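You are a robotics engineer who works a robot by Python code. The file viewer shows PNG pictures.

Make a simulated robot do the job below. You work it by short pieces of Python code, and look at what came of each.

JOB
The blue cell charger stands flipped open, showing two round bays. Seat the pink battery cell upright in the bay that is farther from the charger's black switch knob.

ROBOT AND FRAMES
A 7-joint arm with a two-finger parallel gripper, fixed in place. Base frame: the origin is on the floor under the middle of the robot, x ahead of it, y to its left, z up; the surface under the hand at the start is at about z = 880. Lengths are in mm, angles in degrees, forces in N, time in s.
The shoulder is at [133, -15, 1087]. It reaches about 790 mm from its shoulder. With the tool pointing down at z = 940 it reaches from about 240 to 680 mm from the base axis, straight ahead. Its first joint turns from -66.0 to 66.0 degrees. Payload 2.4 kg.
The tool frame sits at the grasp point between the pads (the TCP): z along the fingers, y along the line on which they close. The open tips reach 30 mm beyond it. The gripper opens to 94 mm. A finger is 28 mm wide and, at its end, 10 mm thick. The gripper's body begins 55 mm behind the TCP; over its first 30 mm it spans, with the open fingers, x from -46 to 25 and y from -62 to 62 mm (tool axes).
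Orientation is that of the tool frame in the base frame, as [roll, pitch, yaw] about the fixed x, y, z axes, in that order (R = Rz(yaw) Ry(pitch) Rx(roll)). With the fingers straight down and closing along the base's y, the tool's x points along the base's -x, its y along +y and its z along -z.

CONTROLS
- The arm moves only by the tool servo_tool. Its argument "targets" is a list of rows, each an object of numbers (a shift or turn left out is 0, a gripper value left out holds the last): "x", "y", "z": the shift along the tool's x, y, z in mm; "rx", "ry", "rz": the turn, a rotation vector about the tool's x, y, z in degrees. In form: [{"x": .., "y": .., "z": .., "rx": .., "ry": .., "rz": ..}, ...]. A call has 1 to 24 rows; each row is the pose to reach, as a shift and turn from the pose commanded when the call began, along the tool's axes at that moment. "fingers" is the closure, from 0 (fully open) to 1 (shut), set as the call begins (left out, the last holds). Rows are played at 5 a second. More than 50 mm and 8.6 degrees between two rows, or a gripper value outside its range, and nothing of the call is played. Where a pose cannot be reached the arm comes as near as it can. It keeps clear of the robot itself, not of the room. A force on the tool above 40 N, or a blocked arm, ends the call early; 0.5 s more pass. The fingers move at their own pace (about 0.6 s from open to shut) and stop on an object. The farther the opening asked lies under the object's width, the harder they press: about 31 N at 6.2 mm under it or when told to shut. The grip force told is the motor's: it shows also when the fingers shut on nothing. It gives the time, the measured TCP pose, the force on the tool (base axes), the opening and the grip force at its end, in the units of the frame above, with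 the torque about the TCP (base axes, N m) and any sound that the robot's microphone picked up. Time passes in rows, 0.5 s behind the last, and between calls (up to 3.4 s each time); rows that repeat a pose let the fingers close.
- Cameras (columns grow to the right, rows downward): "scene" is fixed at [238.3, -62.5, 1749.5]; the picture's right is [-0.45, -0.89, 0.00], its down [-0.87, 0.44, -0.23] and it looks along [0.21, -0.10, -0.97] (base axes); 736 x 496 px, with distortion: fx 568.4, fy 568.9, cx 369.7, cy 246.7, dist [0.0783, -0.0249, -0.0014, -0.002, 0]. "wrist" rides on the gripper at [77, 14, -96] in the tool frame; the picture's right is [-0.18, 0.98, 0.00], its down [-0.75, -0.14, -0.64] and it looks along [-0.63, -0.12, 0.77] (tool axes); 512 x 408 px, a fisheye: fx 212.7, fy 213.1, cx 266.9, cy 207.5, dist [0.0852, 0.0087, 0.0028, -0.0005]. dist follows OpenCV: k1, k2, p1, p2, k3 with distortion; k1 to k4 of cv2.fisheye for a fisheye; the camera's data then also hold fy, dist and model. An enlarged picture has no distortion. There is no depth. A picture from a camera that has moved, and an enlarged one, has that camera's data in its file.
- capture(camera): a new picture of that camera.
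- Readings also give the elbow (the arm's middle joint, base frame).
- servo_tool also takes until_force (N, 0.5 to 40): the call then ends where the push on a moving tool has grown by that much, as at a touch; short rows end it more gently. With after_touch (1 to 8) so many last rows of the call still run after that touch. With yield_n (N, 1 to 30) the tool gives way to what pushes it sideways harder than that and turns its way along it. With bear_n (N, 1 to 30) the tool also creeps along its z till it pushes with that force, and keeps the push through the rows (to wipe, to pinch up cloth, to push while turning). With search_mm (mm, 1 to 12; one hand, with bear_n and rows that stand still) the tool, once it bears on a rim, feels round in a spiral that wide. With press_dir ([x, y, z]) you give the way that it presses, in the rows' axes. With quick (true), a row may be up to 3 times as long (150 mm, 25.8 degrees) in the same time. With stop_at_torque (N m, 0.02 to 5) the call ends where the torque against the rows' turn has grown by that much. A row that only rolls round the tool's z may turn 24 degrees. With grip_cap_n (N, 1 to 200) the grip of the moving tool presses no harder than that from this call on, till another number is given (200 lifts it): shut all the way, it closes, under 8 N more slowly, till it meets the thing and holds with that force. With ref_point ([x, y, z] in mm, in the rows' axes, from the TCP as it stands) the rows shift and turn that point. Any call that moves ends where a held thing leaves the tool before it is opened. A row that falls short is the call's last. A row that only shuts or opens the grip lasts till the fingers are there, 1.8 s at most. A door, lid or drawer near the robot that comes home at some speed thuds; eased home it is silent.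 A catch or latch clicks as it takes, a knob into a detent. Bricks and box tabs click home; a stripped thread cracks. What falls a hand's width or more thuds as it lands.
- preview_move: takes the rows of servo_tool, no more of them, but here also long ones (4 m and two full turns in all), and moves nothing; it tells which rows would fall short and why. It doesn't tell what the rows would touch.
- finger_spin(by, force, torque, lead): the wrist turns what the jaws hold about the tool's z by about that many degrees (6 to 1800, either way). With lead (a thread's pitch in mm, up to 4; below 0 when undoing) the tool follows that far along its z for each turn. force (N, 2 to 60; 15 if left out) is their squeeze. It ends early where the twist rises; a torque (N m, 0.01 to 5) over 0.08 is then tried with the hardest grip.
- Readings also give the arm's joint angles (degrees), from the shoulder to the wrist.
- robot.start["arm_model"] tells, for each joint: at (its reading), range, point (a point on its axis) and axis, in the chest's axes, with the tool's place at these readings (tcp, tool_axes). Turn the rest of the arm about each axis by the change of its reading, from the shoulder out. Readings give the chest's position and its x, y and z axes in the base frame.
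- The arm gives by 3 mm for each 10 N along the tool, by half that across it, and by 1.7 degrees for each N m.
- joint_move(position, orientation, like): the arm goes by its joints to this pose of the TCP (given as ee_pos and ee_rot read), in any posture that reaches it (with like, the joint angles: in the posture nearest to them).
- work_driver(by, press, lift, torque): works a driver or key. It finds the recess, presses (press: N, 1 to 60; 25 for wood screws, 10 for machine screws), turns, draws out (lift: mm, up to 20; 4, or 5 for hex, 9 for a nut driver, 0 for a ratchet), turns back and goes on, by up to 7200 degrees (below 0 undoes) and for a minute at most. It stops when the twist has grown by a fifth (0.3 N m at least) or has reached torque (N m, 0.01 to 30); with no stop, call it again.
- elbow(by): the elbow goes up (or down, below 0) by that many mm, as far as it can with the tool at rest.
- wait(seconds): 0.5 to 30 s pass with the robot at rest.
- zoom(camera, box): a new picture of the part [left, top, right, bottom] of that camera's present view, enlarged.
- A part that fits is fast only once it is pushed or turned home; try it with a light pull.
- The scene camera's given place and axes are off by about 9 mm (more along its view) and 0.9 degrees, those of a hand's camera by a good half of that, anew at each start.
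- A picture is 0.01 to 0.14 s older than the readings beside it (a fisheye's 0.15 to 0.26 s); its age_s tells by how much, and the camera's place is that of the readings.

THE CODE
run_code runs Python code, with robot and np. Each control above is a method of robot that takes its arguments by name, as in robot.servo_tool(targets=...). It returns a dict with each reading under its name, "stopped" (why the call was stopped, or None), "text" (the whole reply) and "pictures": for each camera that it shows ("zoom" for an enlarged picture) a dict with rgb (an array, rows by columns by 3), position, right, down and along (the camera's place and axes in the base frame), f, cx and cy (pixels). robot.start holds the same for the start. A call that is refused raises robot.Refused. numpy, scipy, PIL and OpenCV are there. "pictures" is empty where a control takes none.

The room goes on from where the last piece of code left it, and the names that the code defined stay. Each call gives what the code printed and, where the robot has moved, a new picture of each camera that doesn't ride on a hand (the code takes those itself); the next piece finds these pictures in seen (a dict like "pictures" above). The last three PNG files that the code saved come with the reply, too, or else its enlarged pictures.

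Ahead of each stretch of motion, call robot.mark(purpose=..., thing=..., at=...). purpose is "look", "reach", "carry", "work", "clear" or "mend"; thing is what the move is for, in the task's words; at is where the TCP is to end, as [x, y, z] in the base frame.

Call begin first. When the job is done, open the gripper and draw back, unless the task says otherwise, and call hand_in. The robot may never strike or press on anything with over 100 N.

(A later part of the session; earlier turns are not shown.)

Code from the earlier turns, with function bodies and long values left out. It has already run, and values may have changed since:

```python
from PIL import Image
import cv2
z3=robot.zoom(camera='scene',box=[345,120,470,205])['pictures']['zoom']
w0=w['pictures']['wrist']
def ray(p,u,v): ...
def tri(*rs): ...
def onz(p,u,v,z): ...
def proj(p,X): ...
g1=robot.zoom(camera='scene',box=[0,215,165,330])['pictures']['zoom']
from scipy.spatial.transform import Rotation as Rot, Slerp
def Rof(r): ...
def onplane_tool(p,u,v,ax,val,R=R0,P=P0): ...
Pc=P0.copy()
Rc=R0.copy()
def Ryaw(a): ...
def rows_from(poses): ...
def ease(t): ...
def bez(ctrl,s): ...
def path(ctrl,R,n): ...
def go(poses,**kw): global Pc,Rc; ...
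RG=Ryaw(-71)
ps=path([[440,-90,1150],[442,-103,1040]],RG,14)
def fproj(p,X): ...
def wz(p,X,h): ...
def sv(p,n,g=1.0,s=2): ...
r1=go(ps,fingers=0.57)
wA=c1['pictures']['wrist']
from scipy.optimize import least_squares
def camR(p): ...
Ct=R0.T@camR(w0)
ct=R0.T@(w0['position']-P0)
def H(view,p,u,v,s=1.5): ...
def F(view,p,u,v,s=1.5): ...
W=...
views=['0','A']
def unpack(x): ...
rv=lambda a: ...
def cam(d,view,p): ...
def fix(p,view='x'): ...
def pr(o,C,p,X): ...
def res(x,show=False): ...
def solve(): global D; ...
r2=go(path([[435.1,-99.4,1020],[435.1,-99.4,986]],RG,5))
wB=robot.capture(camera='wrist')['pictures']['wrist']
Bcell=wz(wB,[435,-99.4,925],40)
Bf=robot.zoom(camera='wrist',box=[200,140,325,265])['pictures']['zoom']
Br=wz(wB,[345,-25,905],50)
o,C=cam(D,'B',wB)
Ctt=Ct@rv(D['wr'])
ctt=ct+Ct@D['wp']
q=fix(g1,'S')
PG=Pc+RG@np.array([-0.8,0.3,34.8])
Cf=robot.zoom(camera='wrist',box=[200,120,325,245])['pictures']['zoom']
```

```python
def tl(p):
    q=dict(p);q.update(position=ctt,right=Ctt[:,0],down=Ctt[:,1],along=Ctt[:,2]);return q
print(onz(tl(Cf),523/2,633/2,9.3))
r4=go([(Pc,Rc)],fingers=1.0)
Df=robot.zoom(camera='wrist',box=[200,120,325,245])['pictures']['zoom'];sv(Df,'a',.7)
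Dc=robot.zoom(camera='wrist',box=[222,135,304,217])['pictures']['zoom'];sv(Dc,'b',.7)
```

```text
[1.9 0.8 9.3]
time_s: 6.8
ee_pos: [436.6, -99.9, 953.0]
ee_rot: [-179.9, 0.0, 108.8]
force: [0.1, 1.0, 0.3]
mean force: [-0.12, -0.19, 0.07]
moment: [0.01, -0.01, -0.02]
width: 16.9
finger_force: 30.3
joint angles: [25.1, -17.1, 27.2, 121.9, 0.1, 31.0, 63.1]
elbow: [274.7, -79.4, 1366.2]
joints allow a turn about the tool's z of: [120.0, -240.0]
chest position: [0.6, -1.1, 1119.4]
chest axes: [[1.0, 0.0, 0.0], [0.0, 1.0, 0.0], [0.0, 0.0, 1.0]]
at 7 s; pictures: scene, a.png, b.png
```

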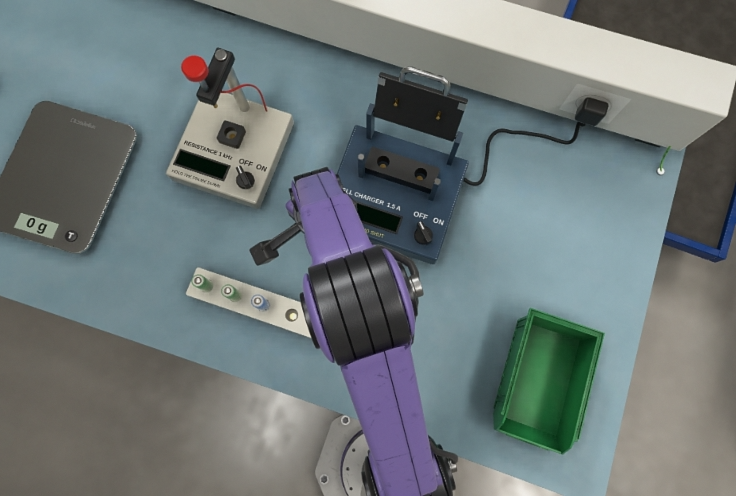

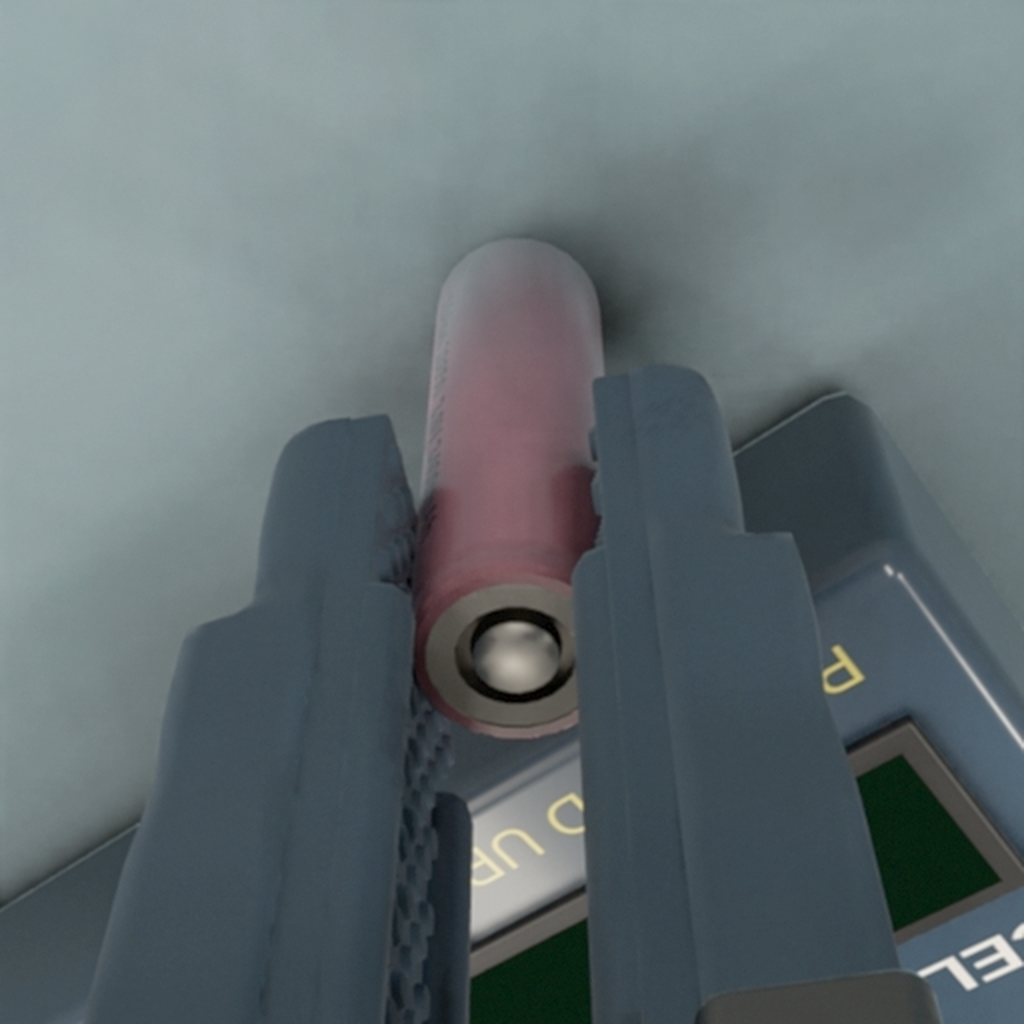

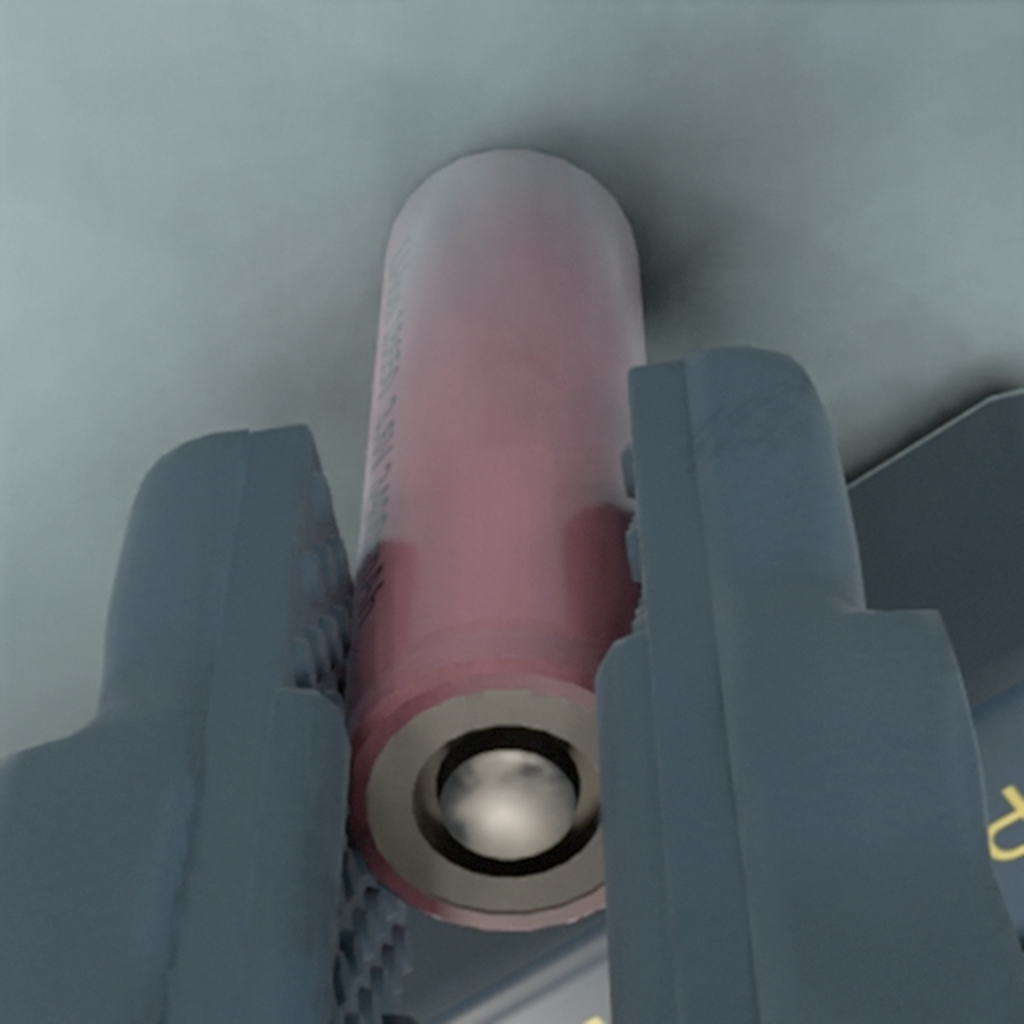

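```python
wD=robot.capture(camera='wrist')['pictures']['wrist']
Dr=wz(wD,[345,-25,905],55)
def ease(t): return t**3*(10-15*t+6*t*t)
RP=Ryaw(-77)
ps=path([[Pc[0],Pc[1],1060],[Pc[0]+5,Pc[1]-10,1115],[503,-220,1115],[507.5,-225.7,1064]],RP,17)
for P,_ in ps: print(P, 'cell bottom',round(P[2]-74), 'to post',round(np.hypot(P[0]-512,P[1]+191)))
print(robot.preview_move(targets=rows_from(ps))['text'])
robot.mark(purpose='carry',thing='pink battery cell',at=[508,-226,992])
r5=go(ps)
wE=robot.capture(camera='wrist')['pictures']['wrist']
Ec=robot.zoom(camera='wrist',box=[222,135,304,217])['pictures']['zoom']
Eb=wz(wE,[508,-226,950],24);Ew=wz(wE,[490,-245,945],70)
sv(Ec,'a',.7);sv(Eb,'b',.6);sv(Ew,'c',.6)
```

```text
Traceback (most recent call last):
  File "code15", line 3, in <module>
    Dr=wz(wD,[345,-25,905],55)
  File "code8", line 7, in wz
    u,v=fproj(p,X);return robot.zoom(camera='wrist',box=[int(u-h),int(v-h),int(u+h),int(v+h)])['pictures']['zoom']
                          ~~~~~~~~~~^^^^^^^^^^^^^^^^^^^^^^^^^^^^^^^^^^^^^^^^^^^^^^^^^^^^^^^^^^
Refused: -5 is not a number from 0 to 408
at 7 s; pictures: none, as the robot has not moved
```

```python
def wz(p,X,h):
    u,v=fproj(p,X);return robot.zoom(camera='wrist',box=[max(0,int(u-h)),max(0,int(v-h)),min(512,int(u+h)),min(408,int(v+h))])['pictures']['zoom']
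Dr=wz(wD,[345,-25,905],55);sv(Dr,'c')
def ease(t): return t**3*(10-15*t+6*t*t)
RP=Ryaw(-77)
ps=path([[Pc[0],Pc[1],1060],[Pc[0]+5,Pc[1]-10,1105],[503,-220,1110],[507.5,-225.7,1064]],RP,17)
for P,_ in ps: print(P, 'cell bottom',round(P[2]-74), 'to post',round(np.hypot(P[0]-512,P[1]+191)))
print(robot.preview_move(targets=rows_from(ps))['text'])
```

```text
[ 435.6 -100.1  951.7] cell bottom 878 to post 119
[ 435.6 -100.1  954.7] cell bottom 881 to post 119
[ 435.7 -100.1  961.9] cell bottom 888 to post 119
[ 435.8 -100.3  974.1] cell bottom 900 to post 118
[ 436.1 -101.   991.4] cell bottom 917 to post 118
[ 437.3 -103.1 1013.1] cell bottom 939 to post 115
[ 440.2 -108.4 1037.7] cell bottom 964 to post 109
[ 446.5 -119.6 1062.1] cell bottom 988 to post 97
[ 456.9 -138.2 1080.7] cell bottom 1007 to post 76
[ 469.6 -160.6 1090.4] cell bottom 1016 to post 52
[ 482.1 -182.6 1092.6] cell bottom 1019 to post 31
[ 492.9 -201.2 1089.2] cell bottom 1015 to post 22
[ 500.8 -214.8 1082.2] cell bottom 1008 to post 26
[ 505.3 -222.3 1073.8] cell bottom 1000 to post 32
[ 507.  -225.  1067.4] cell bottom 993 to post 34
[ 507.5 -225.6 1064.5] cell bottom 990 to post 35
[ 507.5 -225.7 1064. ] cell bottom 990 to post 35
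every row is in reach
at 7 s; pictures: scene, c.png
```

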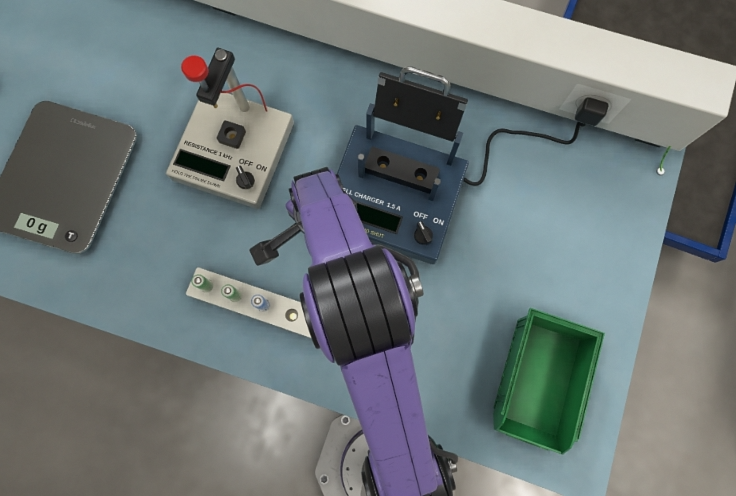

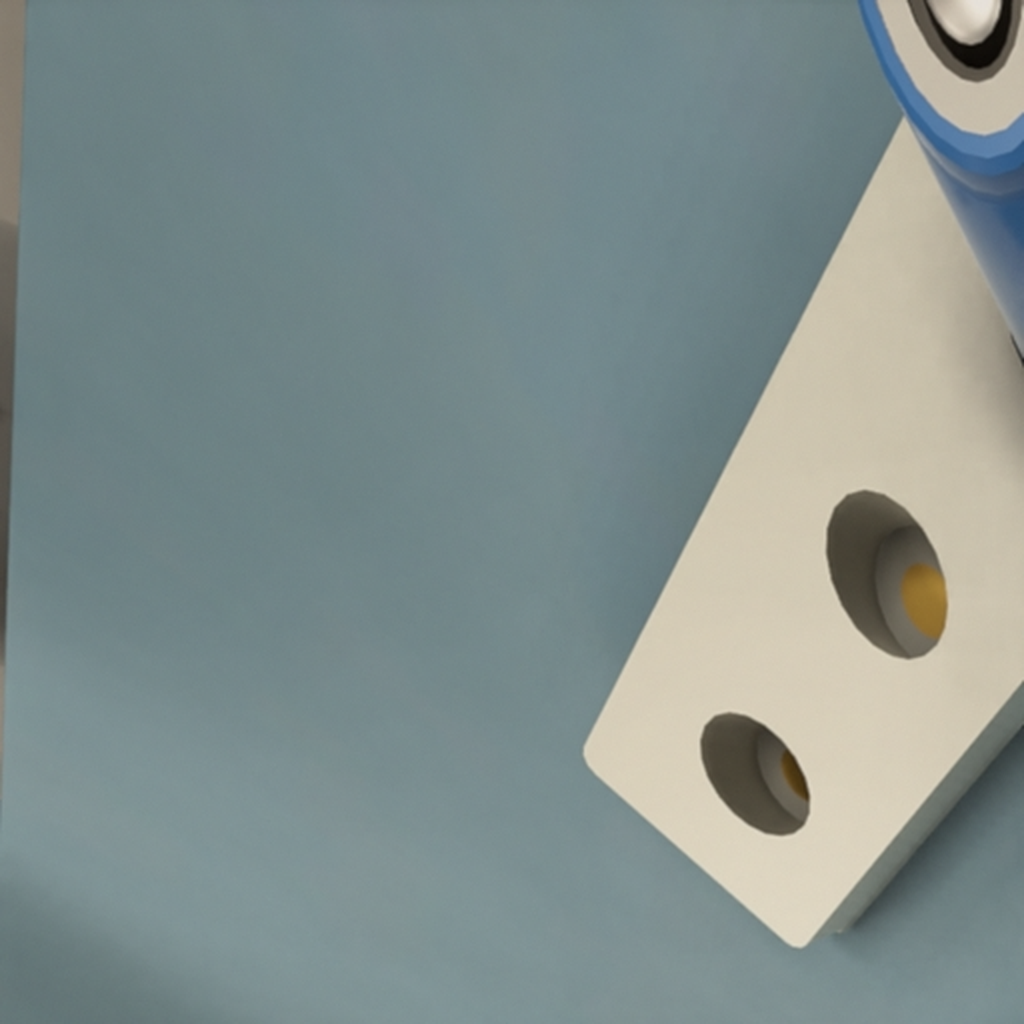

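```python
PcD=Pc.copy()
robot.mark(purpose='carry',thing='pink battery cell',at=[508,-226,992])
r5=go(ps)
PcE=Pc.copy()
wE=robot.capture(camera='wrist')['pictures']['wrist']
Ec=robot.zoom(camera='wrist',box=[222,135,304,217])['pictures']['zoom']
Eb=wz(wE,[508,-226,950],30);Ew=wz(wE,[490,-245,945],70)
sv(Ec,'a',.7);sv(Eb,'b',.6);sv(Ew,'c',.6)
```

```text
time_s: 10.4
ee_pos: [506.7, -225.6, 1064.2]
ee_rot: [-179.9, -0.1, 103.3]
force: [-0.3, 0.0, 0.5]
moment: [0.0, 0.0, 0.02]
width: 16.9
finger_force: 31.3
joint angles: [32.2, -10.7, 30.5, 85.7, 0.0, 63.9, 55.3]
elbow: [273.5, -132.5, 1356.2]
joints allow a turn about the tool's z of: [120.0, -230.0]
chest position: [0.6, -1.1, 1119.4]
chest axes: [[1.0, 0.0, 0.0], [0.0, 1.0, 0.0], [0.0, 0.0, 1.0]]
at 10 s; pictures: scene, a.png, b.png, c.png
```

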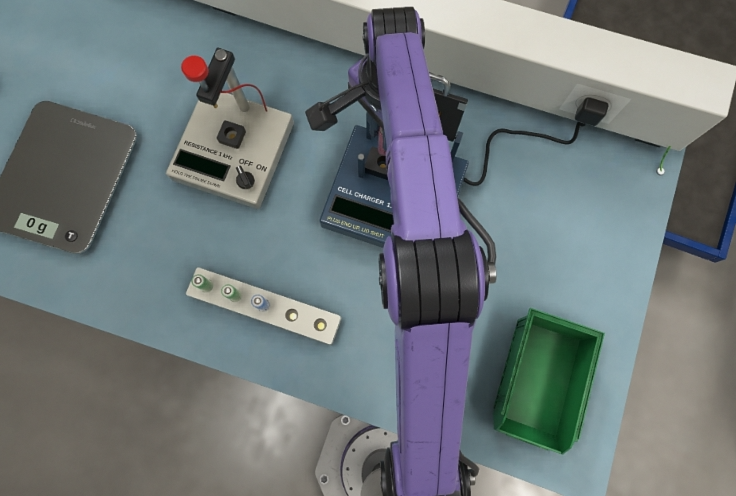

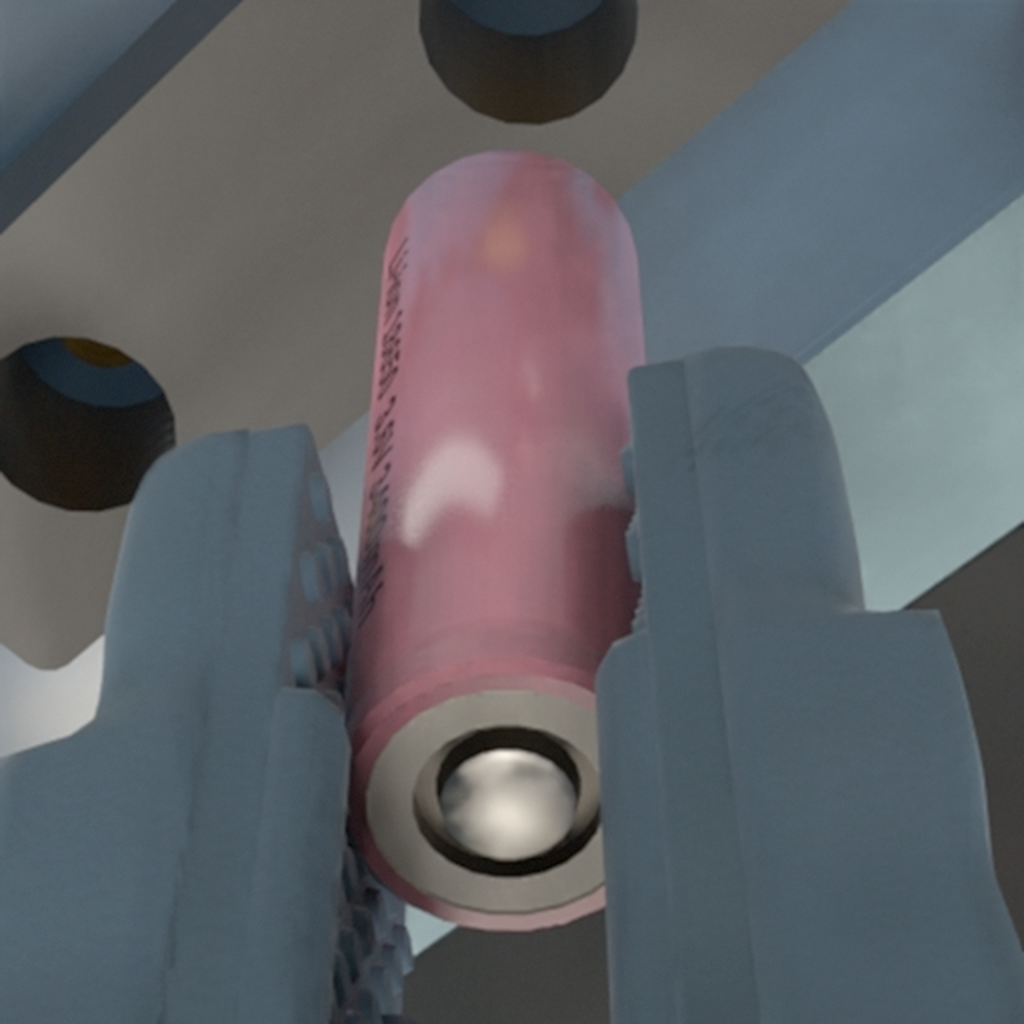

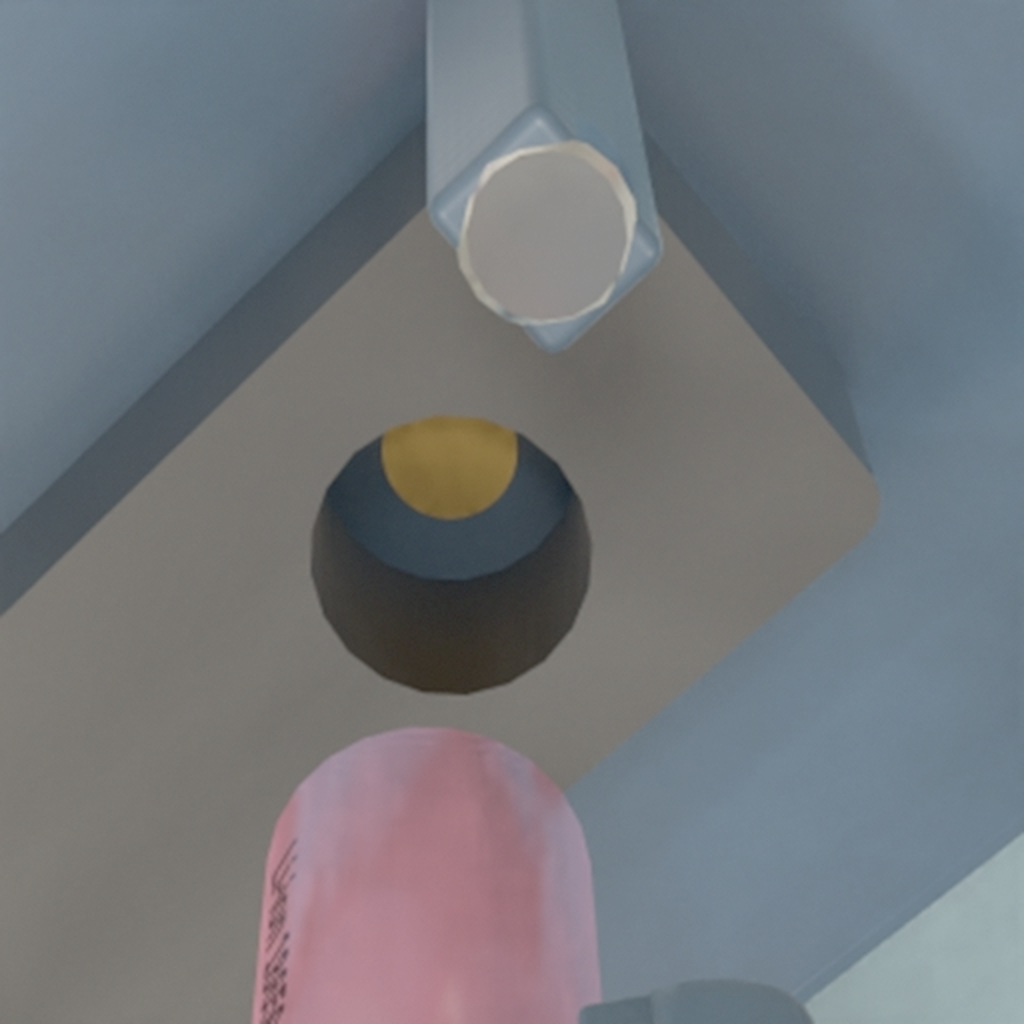

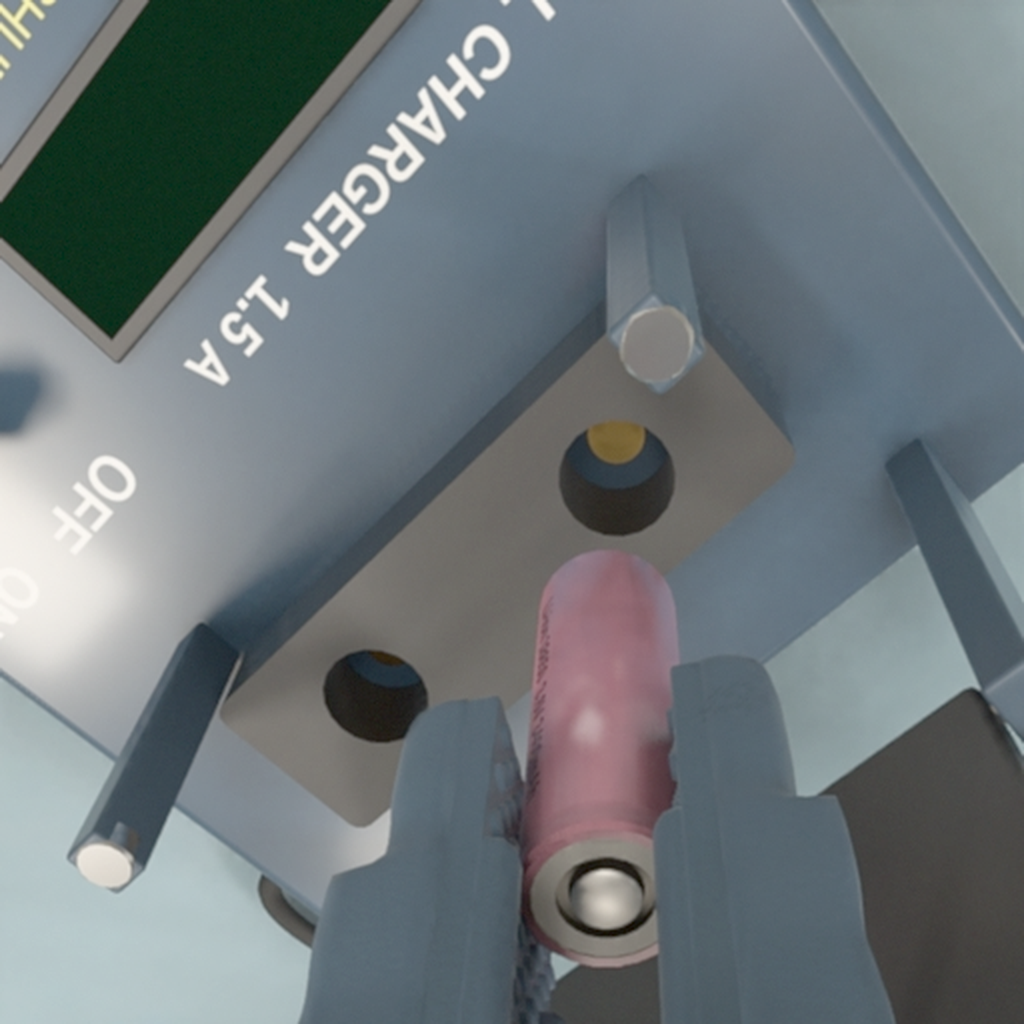

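```python
SE=robot.zoom(camera='scene',box=[345,105,425,185])['pictures']['zoom'];sv(SE,'a',.6)
views+=['D','E']
W['h4'].append(H('D',Dr,888,577));W['h5'].append(H('D',Dr,756,775))
W['disp'].append(H('D',Df,910,720,2))
W['bayL'].append(H('E',Eb,451,555));W['bayR'].append(H('E',Ew,376,695,1))
W['postL'].append(H('E',Eb,547,236,2));W['postR'].append(H('E',Ew,104,864,1))
vs={'A':[.9,.9,2,.15,.15,.4],'B':[.7,.7,2.5,.15,.15,.15]}
_res=res
def res(x,show=False):
    r=_res(x,show);d=unpack(x)
    for i,v in enumerate(views): r[12+6*i:18+6*i]=d['v'+v]/vs.get(v,[.6,.6,.6,.12,.12,.12])
    return r
solve()
Ctt=Ct@rv(D['wr']);ctt=ct+Ct@D['wp']
def intool(X,view,p):
    o,C=cam(D,view,p);return ctt+Ctt@C.T@(X-o)
np.set_printoptions(precision=2)
print('celltop D',intool(D['celltop'],'D',wD))
for k in('bayL','postL','pinL','lidTL','lidTR'): print(k,intool(D[k],'E',wE))
zt=intool(D['celltop'],'D',wD)[2]
print('held top',onz(tl(Ec),508/2,800/2,zt))
```

```text
s1 S [0.7 0.6]
s2 S [0.3 0.4]
cost 13.911699576107573
sp [3.04, 9.31, -3.98] [3.44, 3.56, 2.84]
sr [-0.12, 0.09, -0.76] [0.24, 0.25, 0.2]
wp [-0.28, -3.12, -5.57] [0.66, 1.43, 2.22]
wr [0.11, 0.9, 0.4] [0.21, 0.24, 0.14]
v0 [-0.12, -0.08, -0.35, 0.13, 0.03, -0.07] [0.59, 0.57, 0.71, 0.14, 0.11, 0.11]
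vA [-0.0, 0.17, -0.41, 0.01, -0.0, 0.56] [0.63, 0.58, 0.77, 0.12, 0.13, 0.15]
vB [-1.04, 0.17, -0.19, 0.03, 0.07, -0.08] [0.69, 0.52, 0.81, 0.14, 0.16, 0.15]
vD [0.13, -0.15, 0.11, -0.02, -0.02, 0.0] [0.51, 0.48, 0.56, 0.12, 0.12, 0.11]
vE [0.42, -0.03, 0.19, -0.03, -0.02, 0.02] [0.66, 0.54, 0.58, 0.12, 0.11, 0.12]
celltop [435.58, -98.94, 942.34] [0.61, 1.09, 2.76]
bayR [465.02, -267.49, 940.57] [0.85, 1.62, 2.88]
bayL [507.4, -225.41, 940.59] [0.83, 1.51, 2.88]
h4 [363.76, -2.37, 901.9] [0.76, 0.83, 2.76]
h5 [331.92, -33.96, 901.9] [0.74, 0.84, 2.76]
blue [395.72, 29.19, 948.89] [0.94, 0.86, 3.11]
g1 [427.6, 61.14, 948.88] [1.05, 0.89, 3.11]
g2 [459.37, 92.76, 948.87] [1.18, 0.97, 3.11]
disp [479.32, -119.62, 919.74] [0.74, 1.32, 2.89]
postL [510.56, -190.3, 990.87] [0.74, 1.37, 2.71]
postR [429.74, -270.36, 990.88] [0.84, 1.56, 2.71]
pinL [537.33, -255.47, 1044.41] [1.06, 1.75, 2.76]
pinR [494.84, -297.65, 1044.42] [1.05, 1.82, 2.76]
lidTL [571.48, -247.2, 1070.01] [1.33, 1.92, 2.83]
lidTR [486.46, -332.15, 1070.0] [1.28, 2.11, 2.82]
tip [13.54, 0.53, 28.76] [0.6, 0.47, 1.92]
tipb [-13.59, 0.51, 28.75] [0.64, 0.53, 2.22]
step [13.61, 14.4, 0.4] [1.21, 0.69, 2.57]
s1 [23.88, 39.73, -63.81] [1.53, 0.75, 2.49]
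s2 [23.67, 21.86, -63.67] [1.69, 0.48, 2.54]
celltop D [0.62 0.75 8.44]
bayL [ -0.18   1.46 122.1 ]
postL [33.29 12.48 71.82]
pinL [-36.27  23.52  18.23]
lidTL [-36.03  58.61  -7.43]
lidTR [-99.25 -43.61  -7.25]
held top [ 0.49 -0.15  8.44]
at 10 s; pictures: a.png
```

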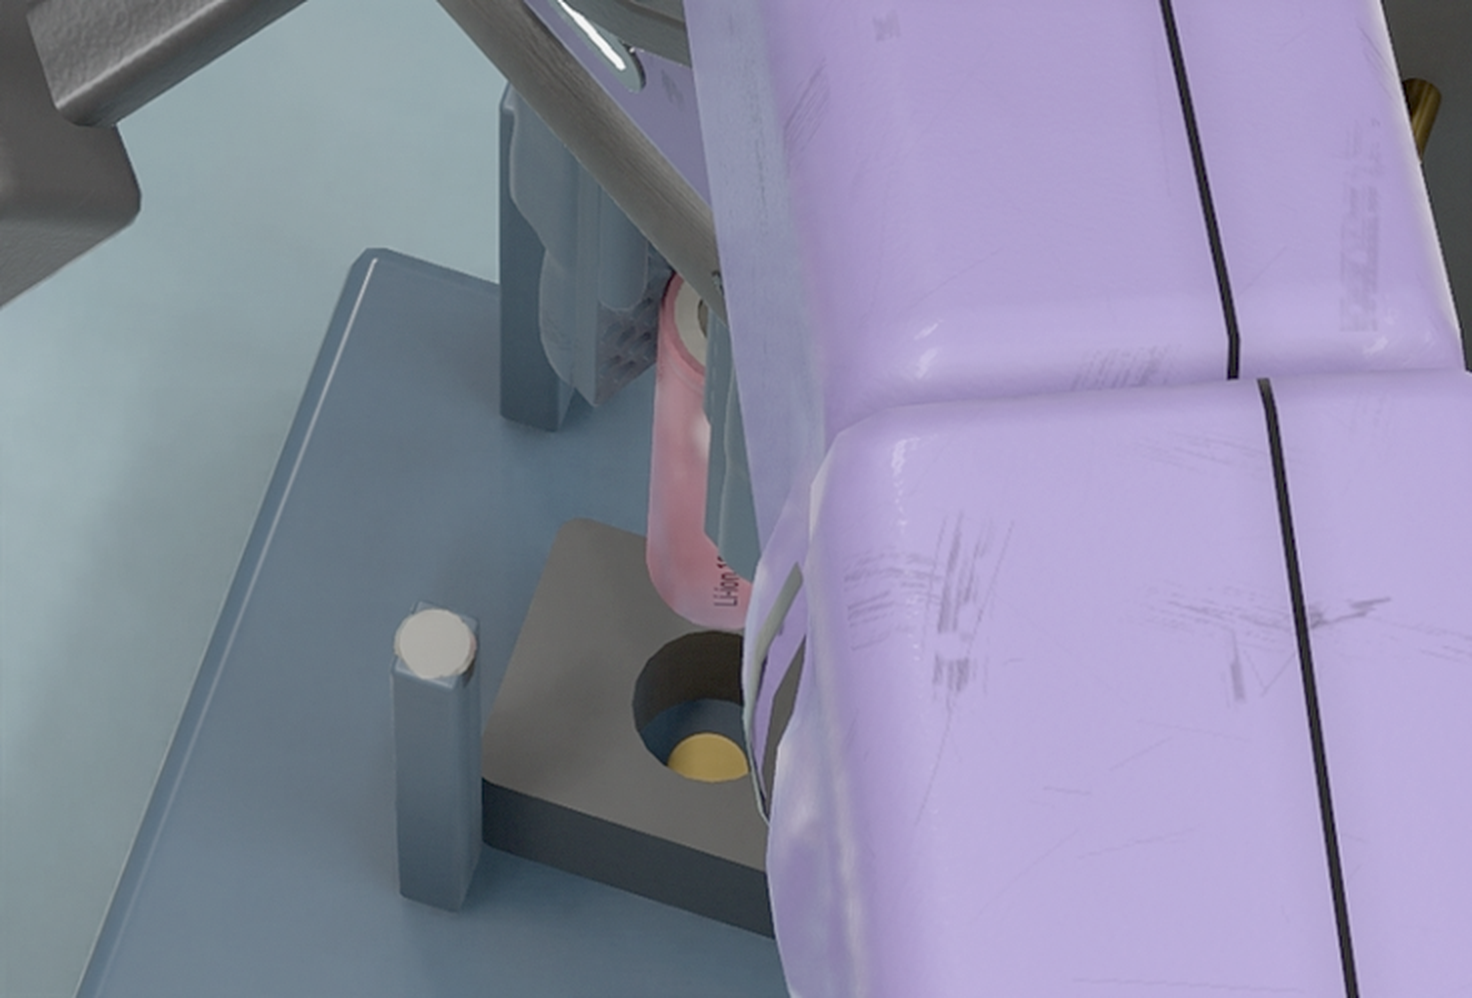

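```python
from scipy.ndimage import map_coordinates, gaussian_filter
def edgefit(q,c,r,z,a0,a1,span=1.2,fixr=None,n=60,draw=None):
    img=[gaussian_filter(q['rgb'][...,k].astype(float),0.8) for k in range(3)]
    pts=[];uvs=[]
    for a in np.radians(np.linspace(a0,a1,n)):
        rr=np.linspace(r-span,r+span,121);X=np.c_[c[0]+rr*np.cos(a),c[1]+rr*np.sin(a),np.full_like(rr,z)]
        uv=proj(q,X);val=np.array([map_coordinates(i,[uv[:,1],uv[:,0]],order=3) for i in img])
        g=np.linalg.norm(np.gradient(val,axis=1),axis=0);j=np.argmax(g);pts.append(X[j,:2]);uvs.append(uv[j])
    pts=np.array(pts)
    s=least_squares(lambda x:np.r_[np.linalg.norm(pts-x[:2],axis=1)-x[2],0 if fixr is None else 100*(x[2]-fixr)],[c[0],c[1],fixr or r],loss='soft_l1',f_scale=.1)
    if draw is not None:
        for u,v in uvs: cv2.circle(draw,(int(u*2+1),int(v*2+1)),1,(0,255,0),-1)
    return s.x,np.std(s.fun)
def big(p,g=.6): return cv2.resize((255*(p['rgb']/255.)**g).astype(np.uint8),None,fx=2,fy=2,interpolation=cv2.INTER_CUBIC)
im=big(Eb)
print('rim',edgefit(tl(Eb),[-.2,1.5],9.7,122.1,0,360,draw=im))
print('foot',edgefit(tl(Eb),[.5,0],9.1,73.4,-70,90,draw=im))
for z in (142,144,146): print('floor',z,edgefit(tl(Eb),[-.2-(z-144)*.3,1.5],9.7,z,130,250,draw=im))
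Image.fromarray(im).save('a.png')
im=big(SE);q=fix(SE,'S')
print('S rim',edgefit(q,D['bayL'],9.7,940.6,-50,170,draw=im))
print('S foot',edgefit(q,onz(q,722/2,555/2,989.3),9.1,989.3,70,170,draw=im,fixr=9.1))
Image.fromarray(im).save('b.png')
```

```text
rim (array([-0.44,  1.41,  9.59]), np.float64(0.03463070156480184))
foot (array([-0.28, -0.16,  9.17]), np.float64(0.5745194207259243))
floor 142 (array([0.2 , 1.49, 9.66]), np.float64(0.25665583460225894))
floor 144 (array([-0.44,  1.39,  9.78]), np.float64(0.22296844584375827))
floor 146 (array([-1.17,  1.27,  9.81]), np.float64(0.21194263305177874))
S rim (array([ 507.54, -225.27,    9.69]), np.float64(0.12292496094770325))
S foot (array([ 506.25, -224.98,    9.1 ]), np.float64(0.21695168336373685))
at 10 s; pictures: a.png, b.png
```

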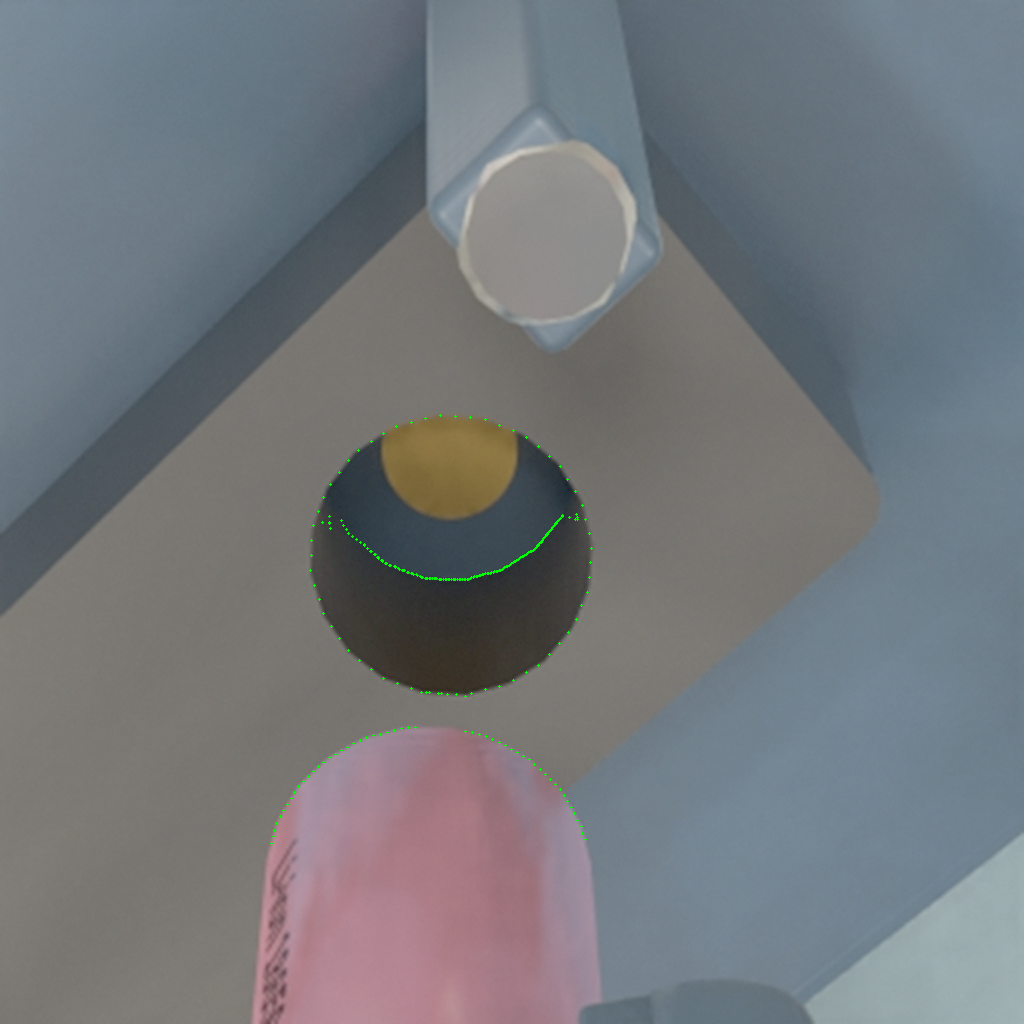

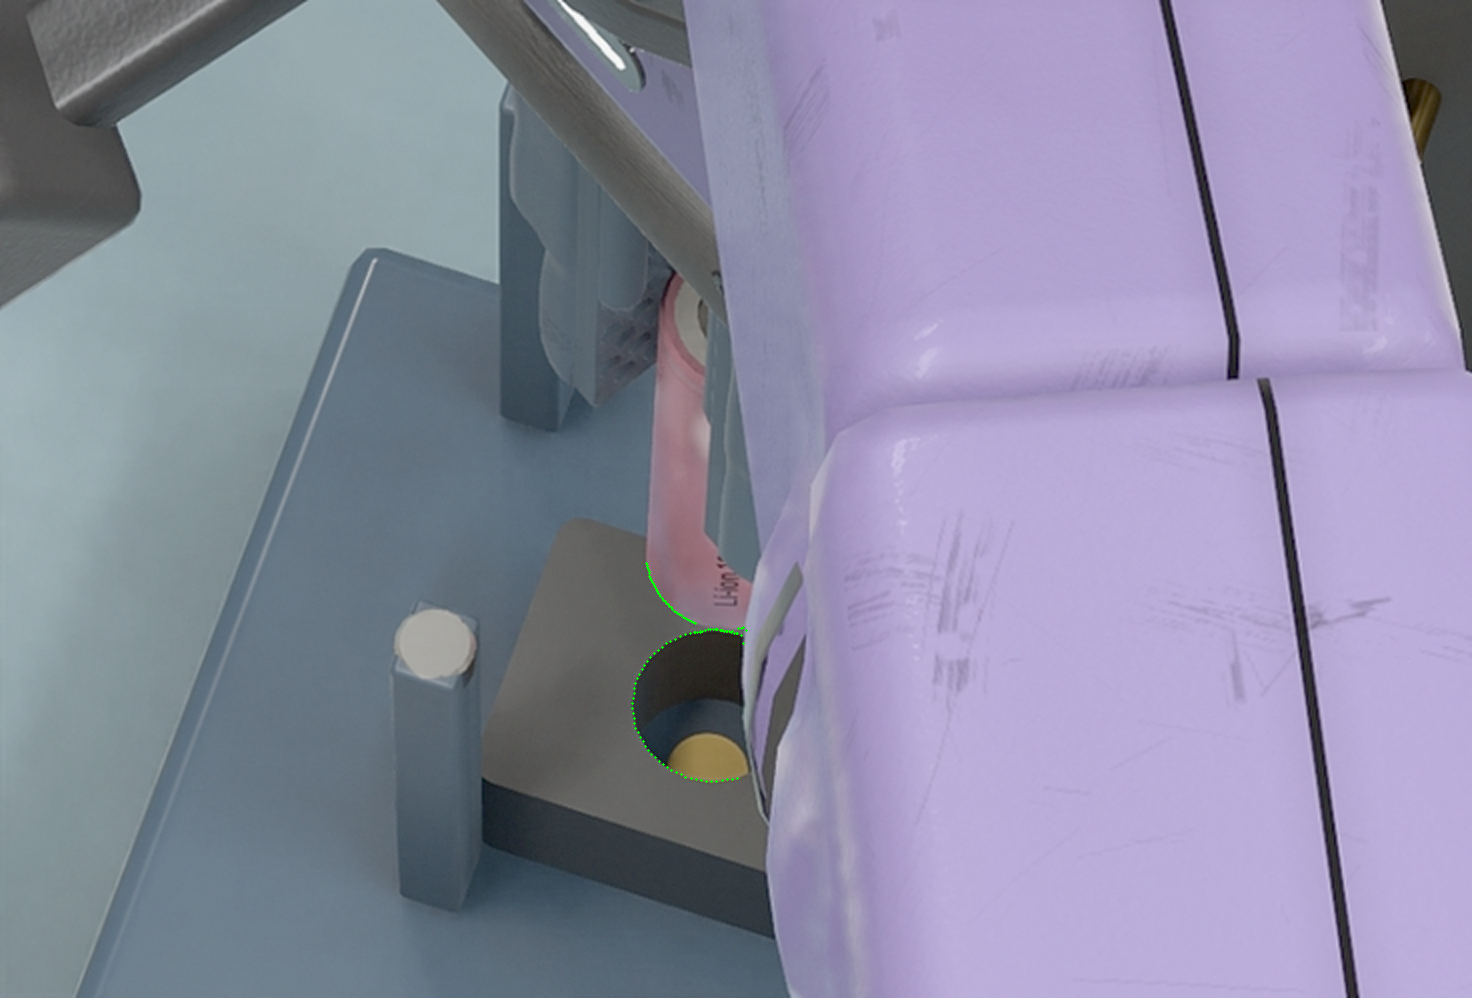

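```python
r6=go(path([Pc+RP@np.array([-0.5,1.0,44.5])],RP,8))
wF=robot.capture(camera='wrist')['pictures']['wrist']
Fb=wz(wF,[507,-225,945],22);Fw=robot.zoom(camera='wrist',box=[180,100,380,280])['pictures']['zoom']
SF=robot.zoom(camera='scene',box=[345,105,425,185])['pictures']['zoom']
sv(Fb,'a',.6);sv(Fw,'b',.6);sv(SF,'c',.6)
```

```text
time_s: 12.3
ee_pos: [508.2, -226.6, 1019.6]
ee_rot: [-179.9, -0.1, 103.3]
force: [0.0, -0.1, -0.1]
moment: [0.01, 0.0, 0.03]
width: 16.9
finger_force: 31.2
joint angles: [32.0, -10.7, 34.5, 89.2, 0.0, 56.5, 55.3]
elbow: [285.7, -139.9, 1346.2]
joints allow a turn about the tool's z of: [120.0, -230.0]
chest position: [0.6, -1.1, 1119.4]
chest axes: [[1.0, 0.0, 0.0], [0.0, 1.0, 0.0], [0.0, 0.0, 1.0]]
at 12 s; pictures: scene, a.png, b.png, c.png
```

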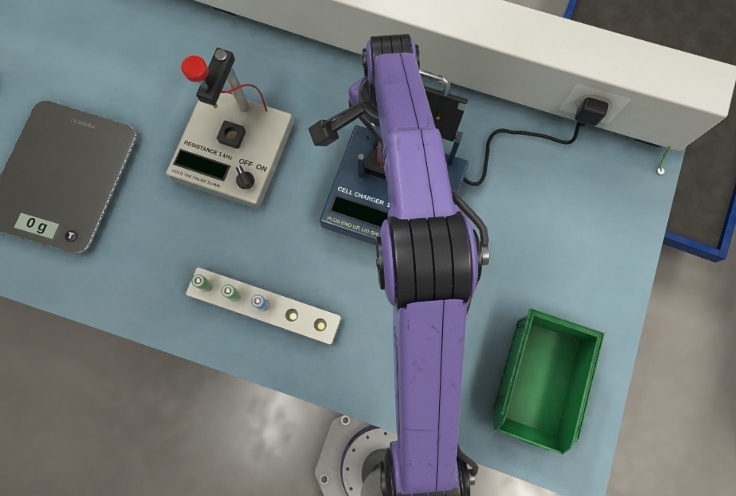

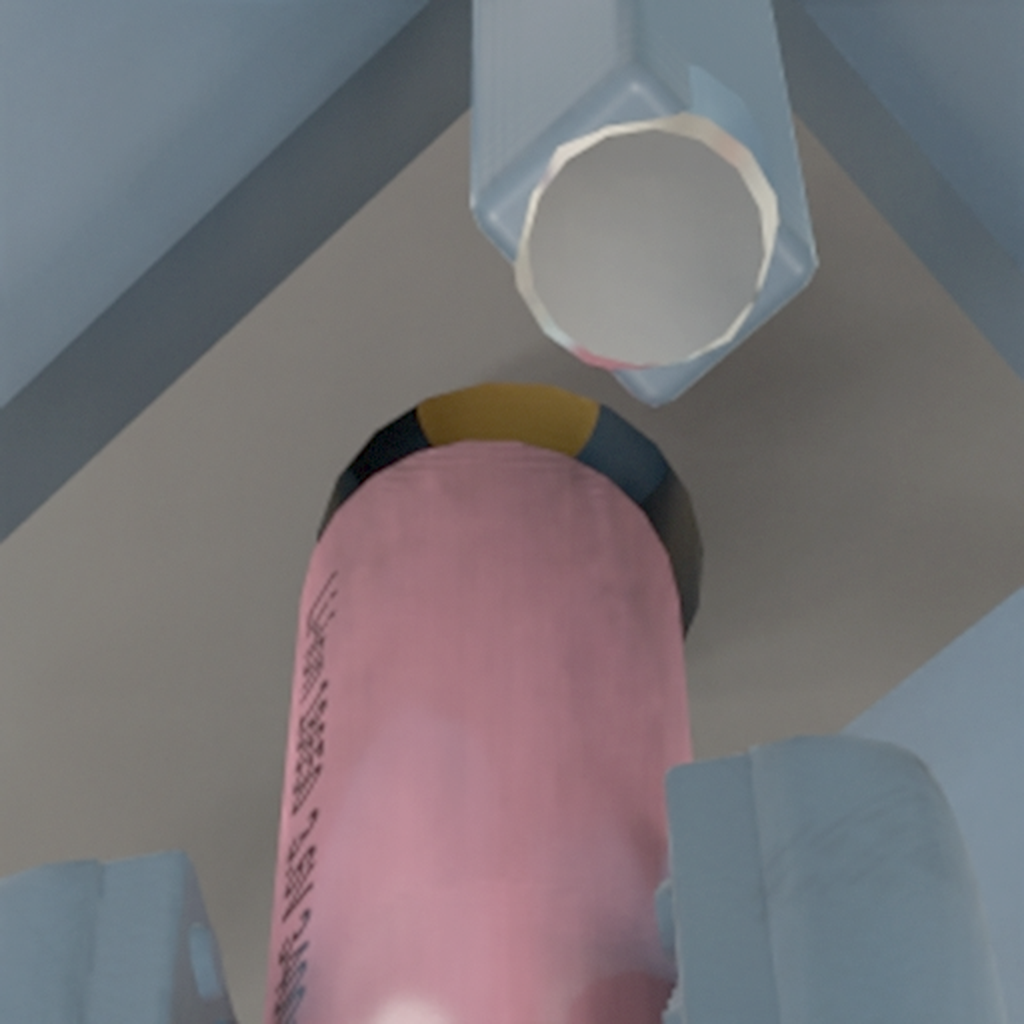

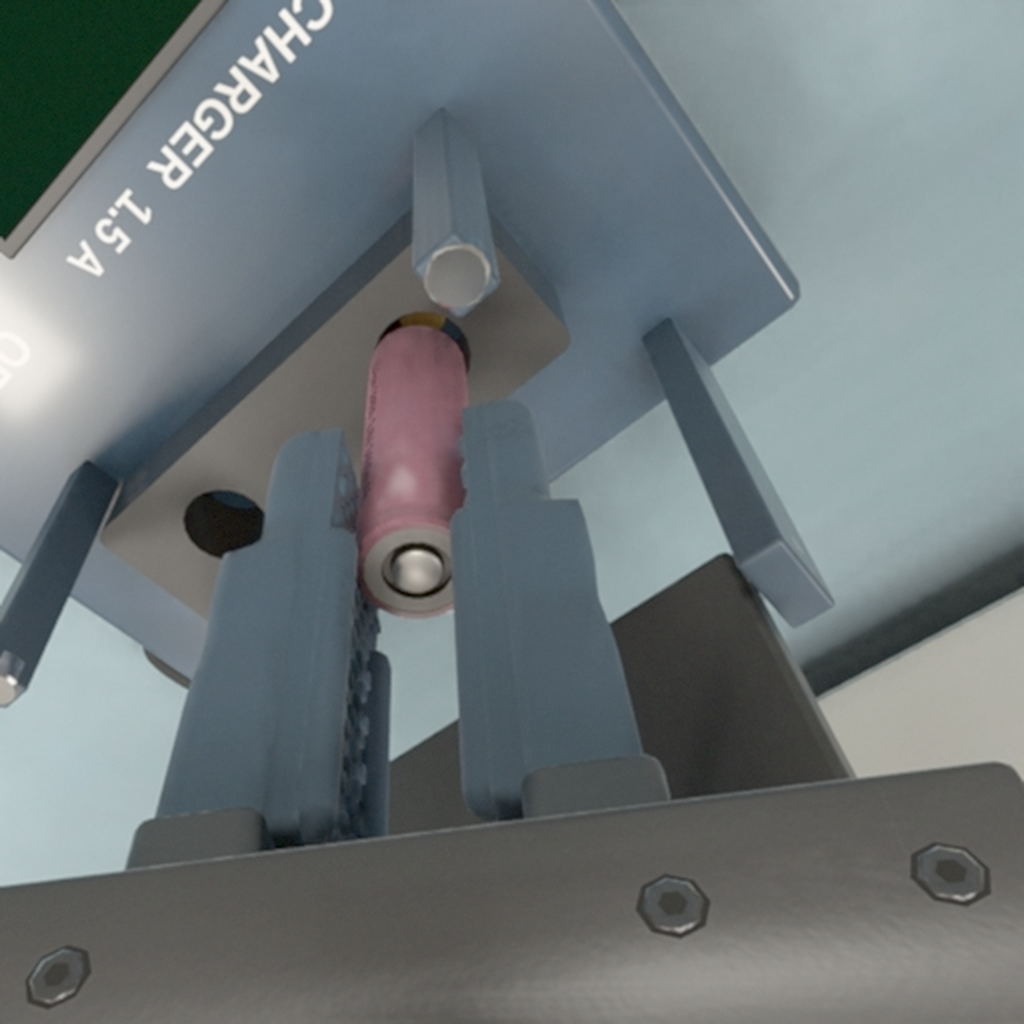

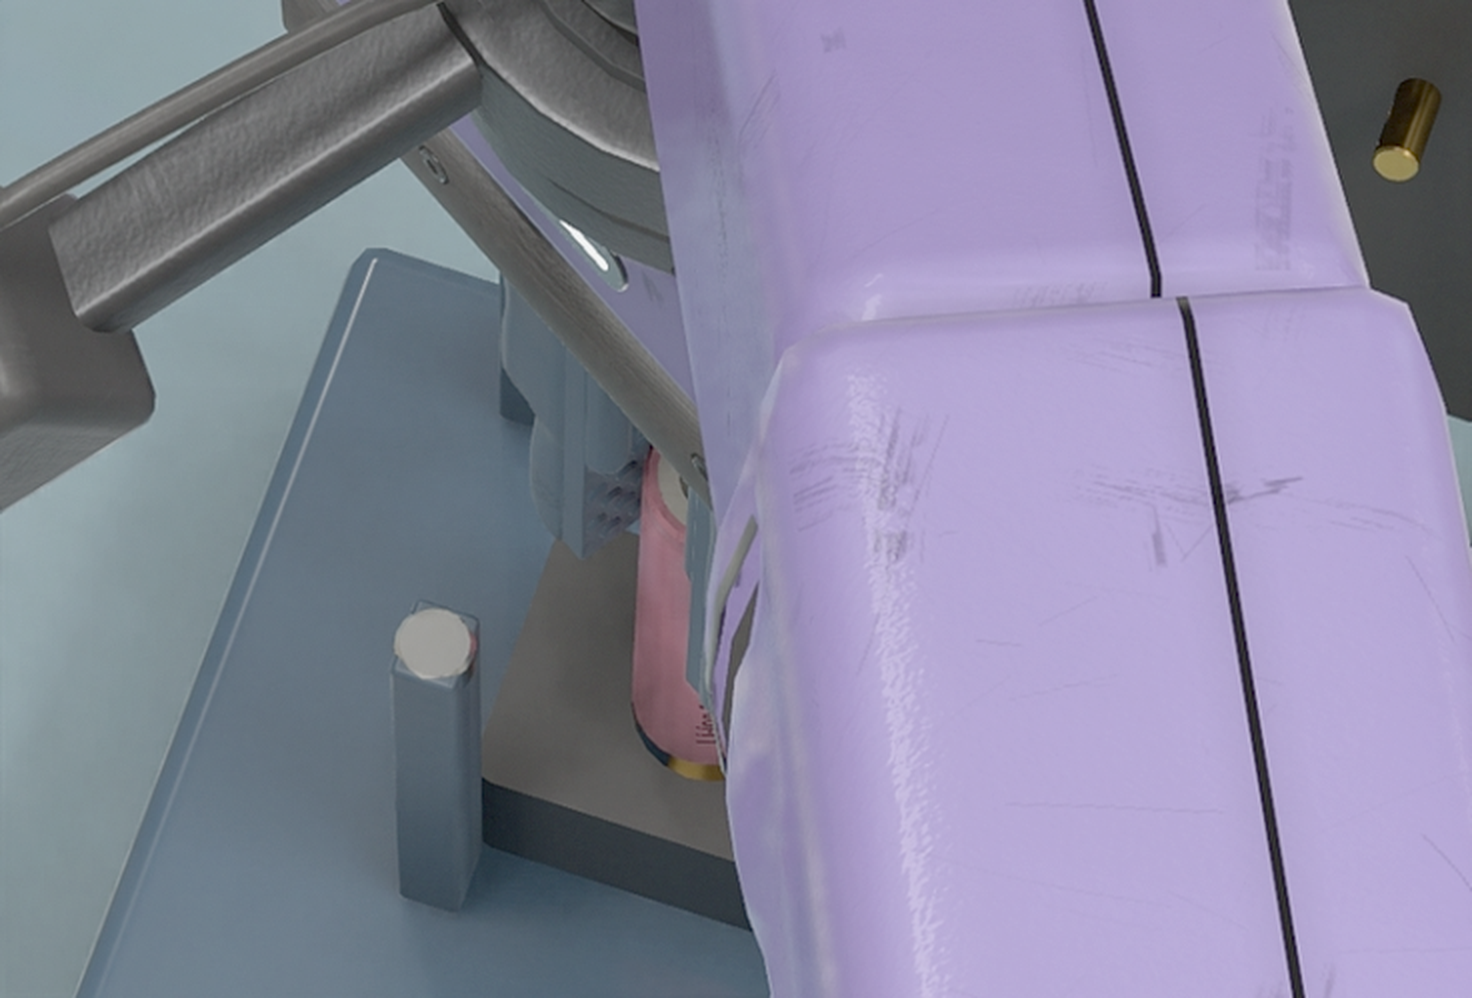

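```python
im=big(Fb);im2=big(SF);q=fix(SF,'S');RF=Rof(r6)
zr=77.5
rim,e=edgefit(tl(Fb),[.5,.8],9.6,zr,-60,115,span=.9,draw=im);print('rim',rim,e)
rim,e=edgefit(tl(Fb),rim,9.6,zr,-60,115,span=.5,fixr=9.59);print('rim',rim,e)
srim,e=edgefit(fix(z3,'S'),D['bayL'],9.65,940.6,0,360);print('srim',srim,e)
print('srim now',edgefit(q,srim,9.65,940.6,90,160,span=.6,fixr=srim[2],draw=im2))
for gap in (3,4,5,6,7,8):
    ft,e=edgefit(tl(Fb),[-.28+(73.4-zr+gap)*.4,0],9.15,zr-gap,-65,85,span=.6,draw=im if gap==5 else None)
    c0=onz(q,706/2,693/2,940.6+gap)
    sf,e2=edgefit(q,c0,9.1,940.6+gap,75,160,span=.7,fixr=ft[2]*srim[2]/9.59,draw=im2 if gap==5 else None)
    print(gap,'foot',ft,'wrist off',rim[:2]-ft[:2],'scene off',(RF.T@np.r_[srim[:2]-sf[:2],0])[:2],round(e,3),round(e2,3))
Image.fromarray(im).save('a.png');Image.fromarray(im2[560:860,560:860]).resize((900,900)).save('b.png')
```

```text
rim [0.22 0.94 9.52] 0.16805436311446378
rim [0.15 0.92 9.59] 0.040422024193809296
srim [ 507.58 -225.26    9.64] 0.03843958618331516
srim now (array([ 507.53, -225.23,    9.64]), np.float64(0.039350897786405256))
3 foot [-0.95 -0.29  9.29] wrist off [1.1  1.21] scene off [-0.01 -0.74] 0.03 0.053
4 foot [-0.48 -0.19  9.23] wrist off [0.62 1.11] scene off [-0.34 -0.44] 0.029 0.05
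5 foot [-0.   -0.1   9.18] wrist off [0.15 1.02] scene off [-0.66 -0.13] 0.028 0.049
6 foot [ 0.48 -0.01  9.12] wrist off [-0.33  0.93] scene off [-0.98  0.17] 0.028 0.047
7 foot [0.96 0.09 9.06] wrist off [-0.82  0.83] scene off [-1.32  0.48] 0.028 0.045
8 foot [1.44 0.18 9.01] wrist off [-1.3   0.74] scene off [-1.64  0.78] 0.028 0.044
at 12 s; pictures: a.png, b.png
```

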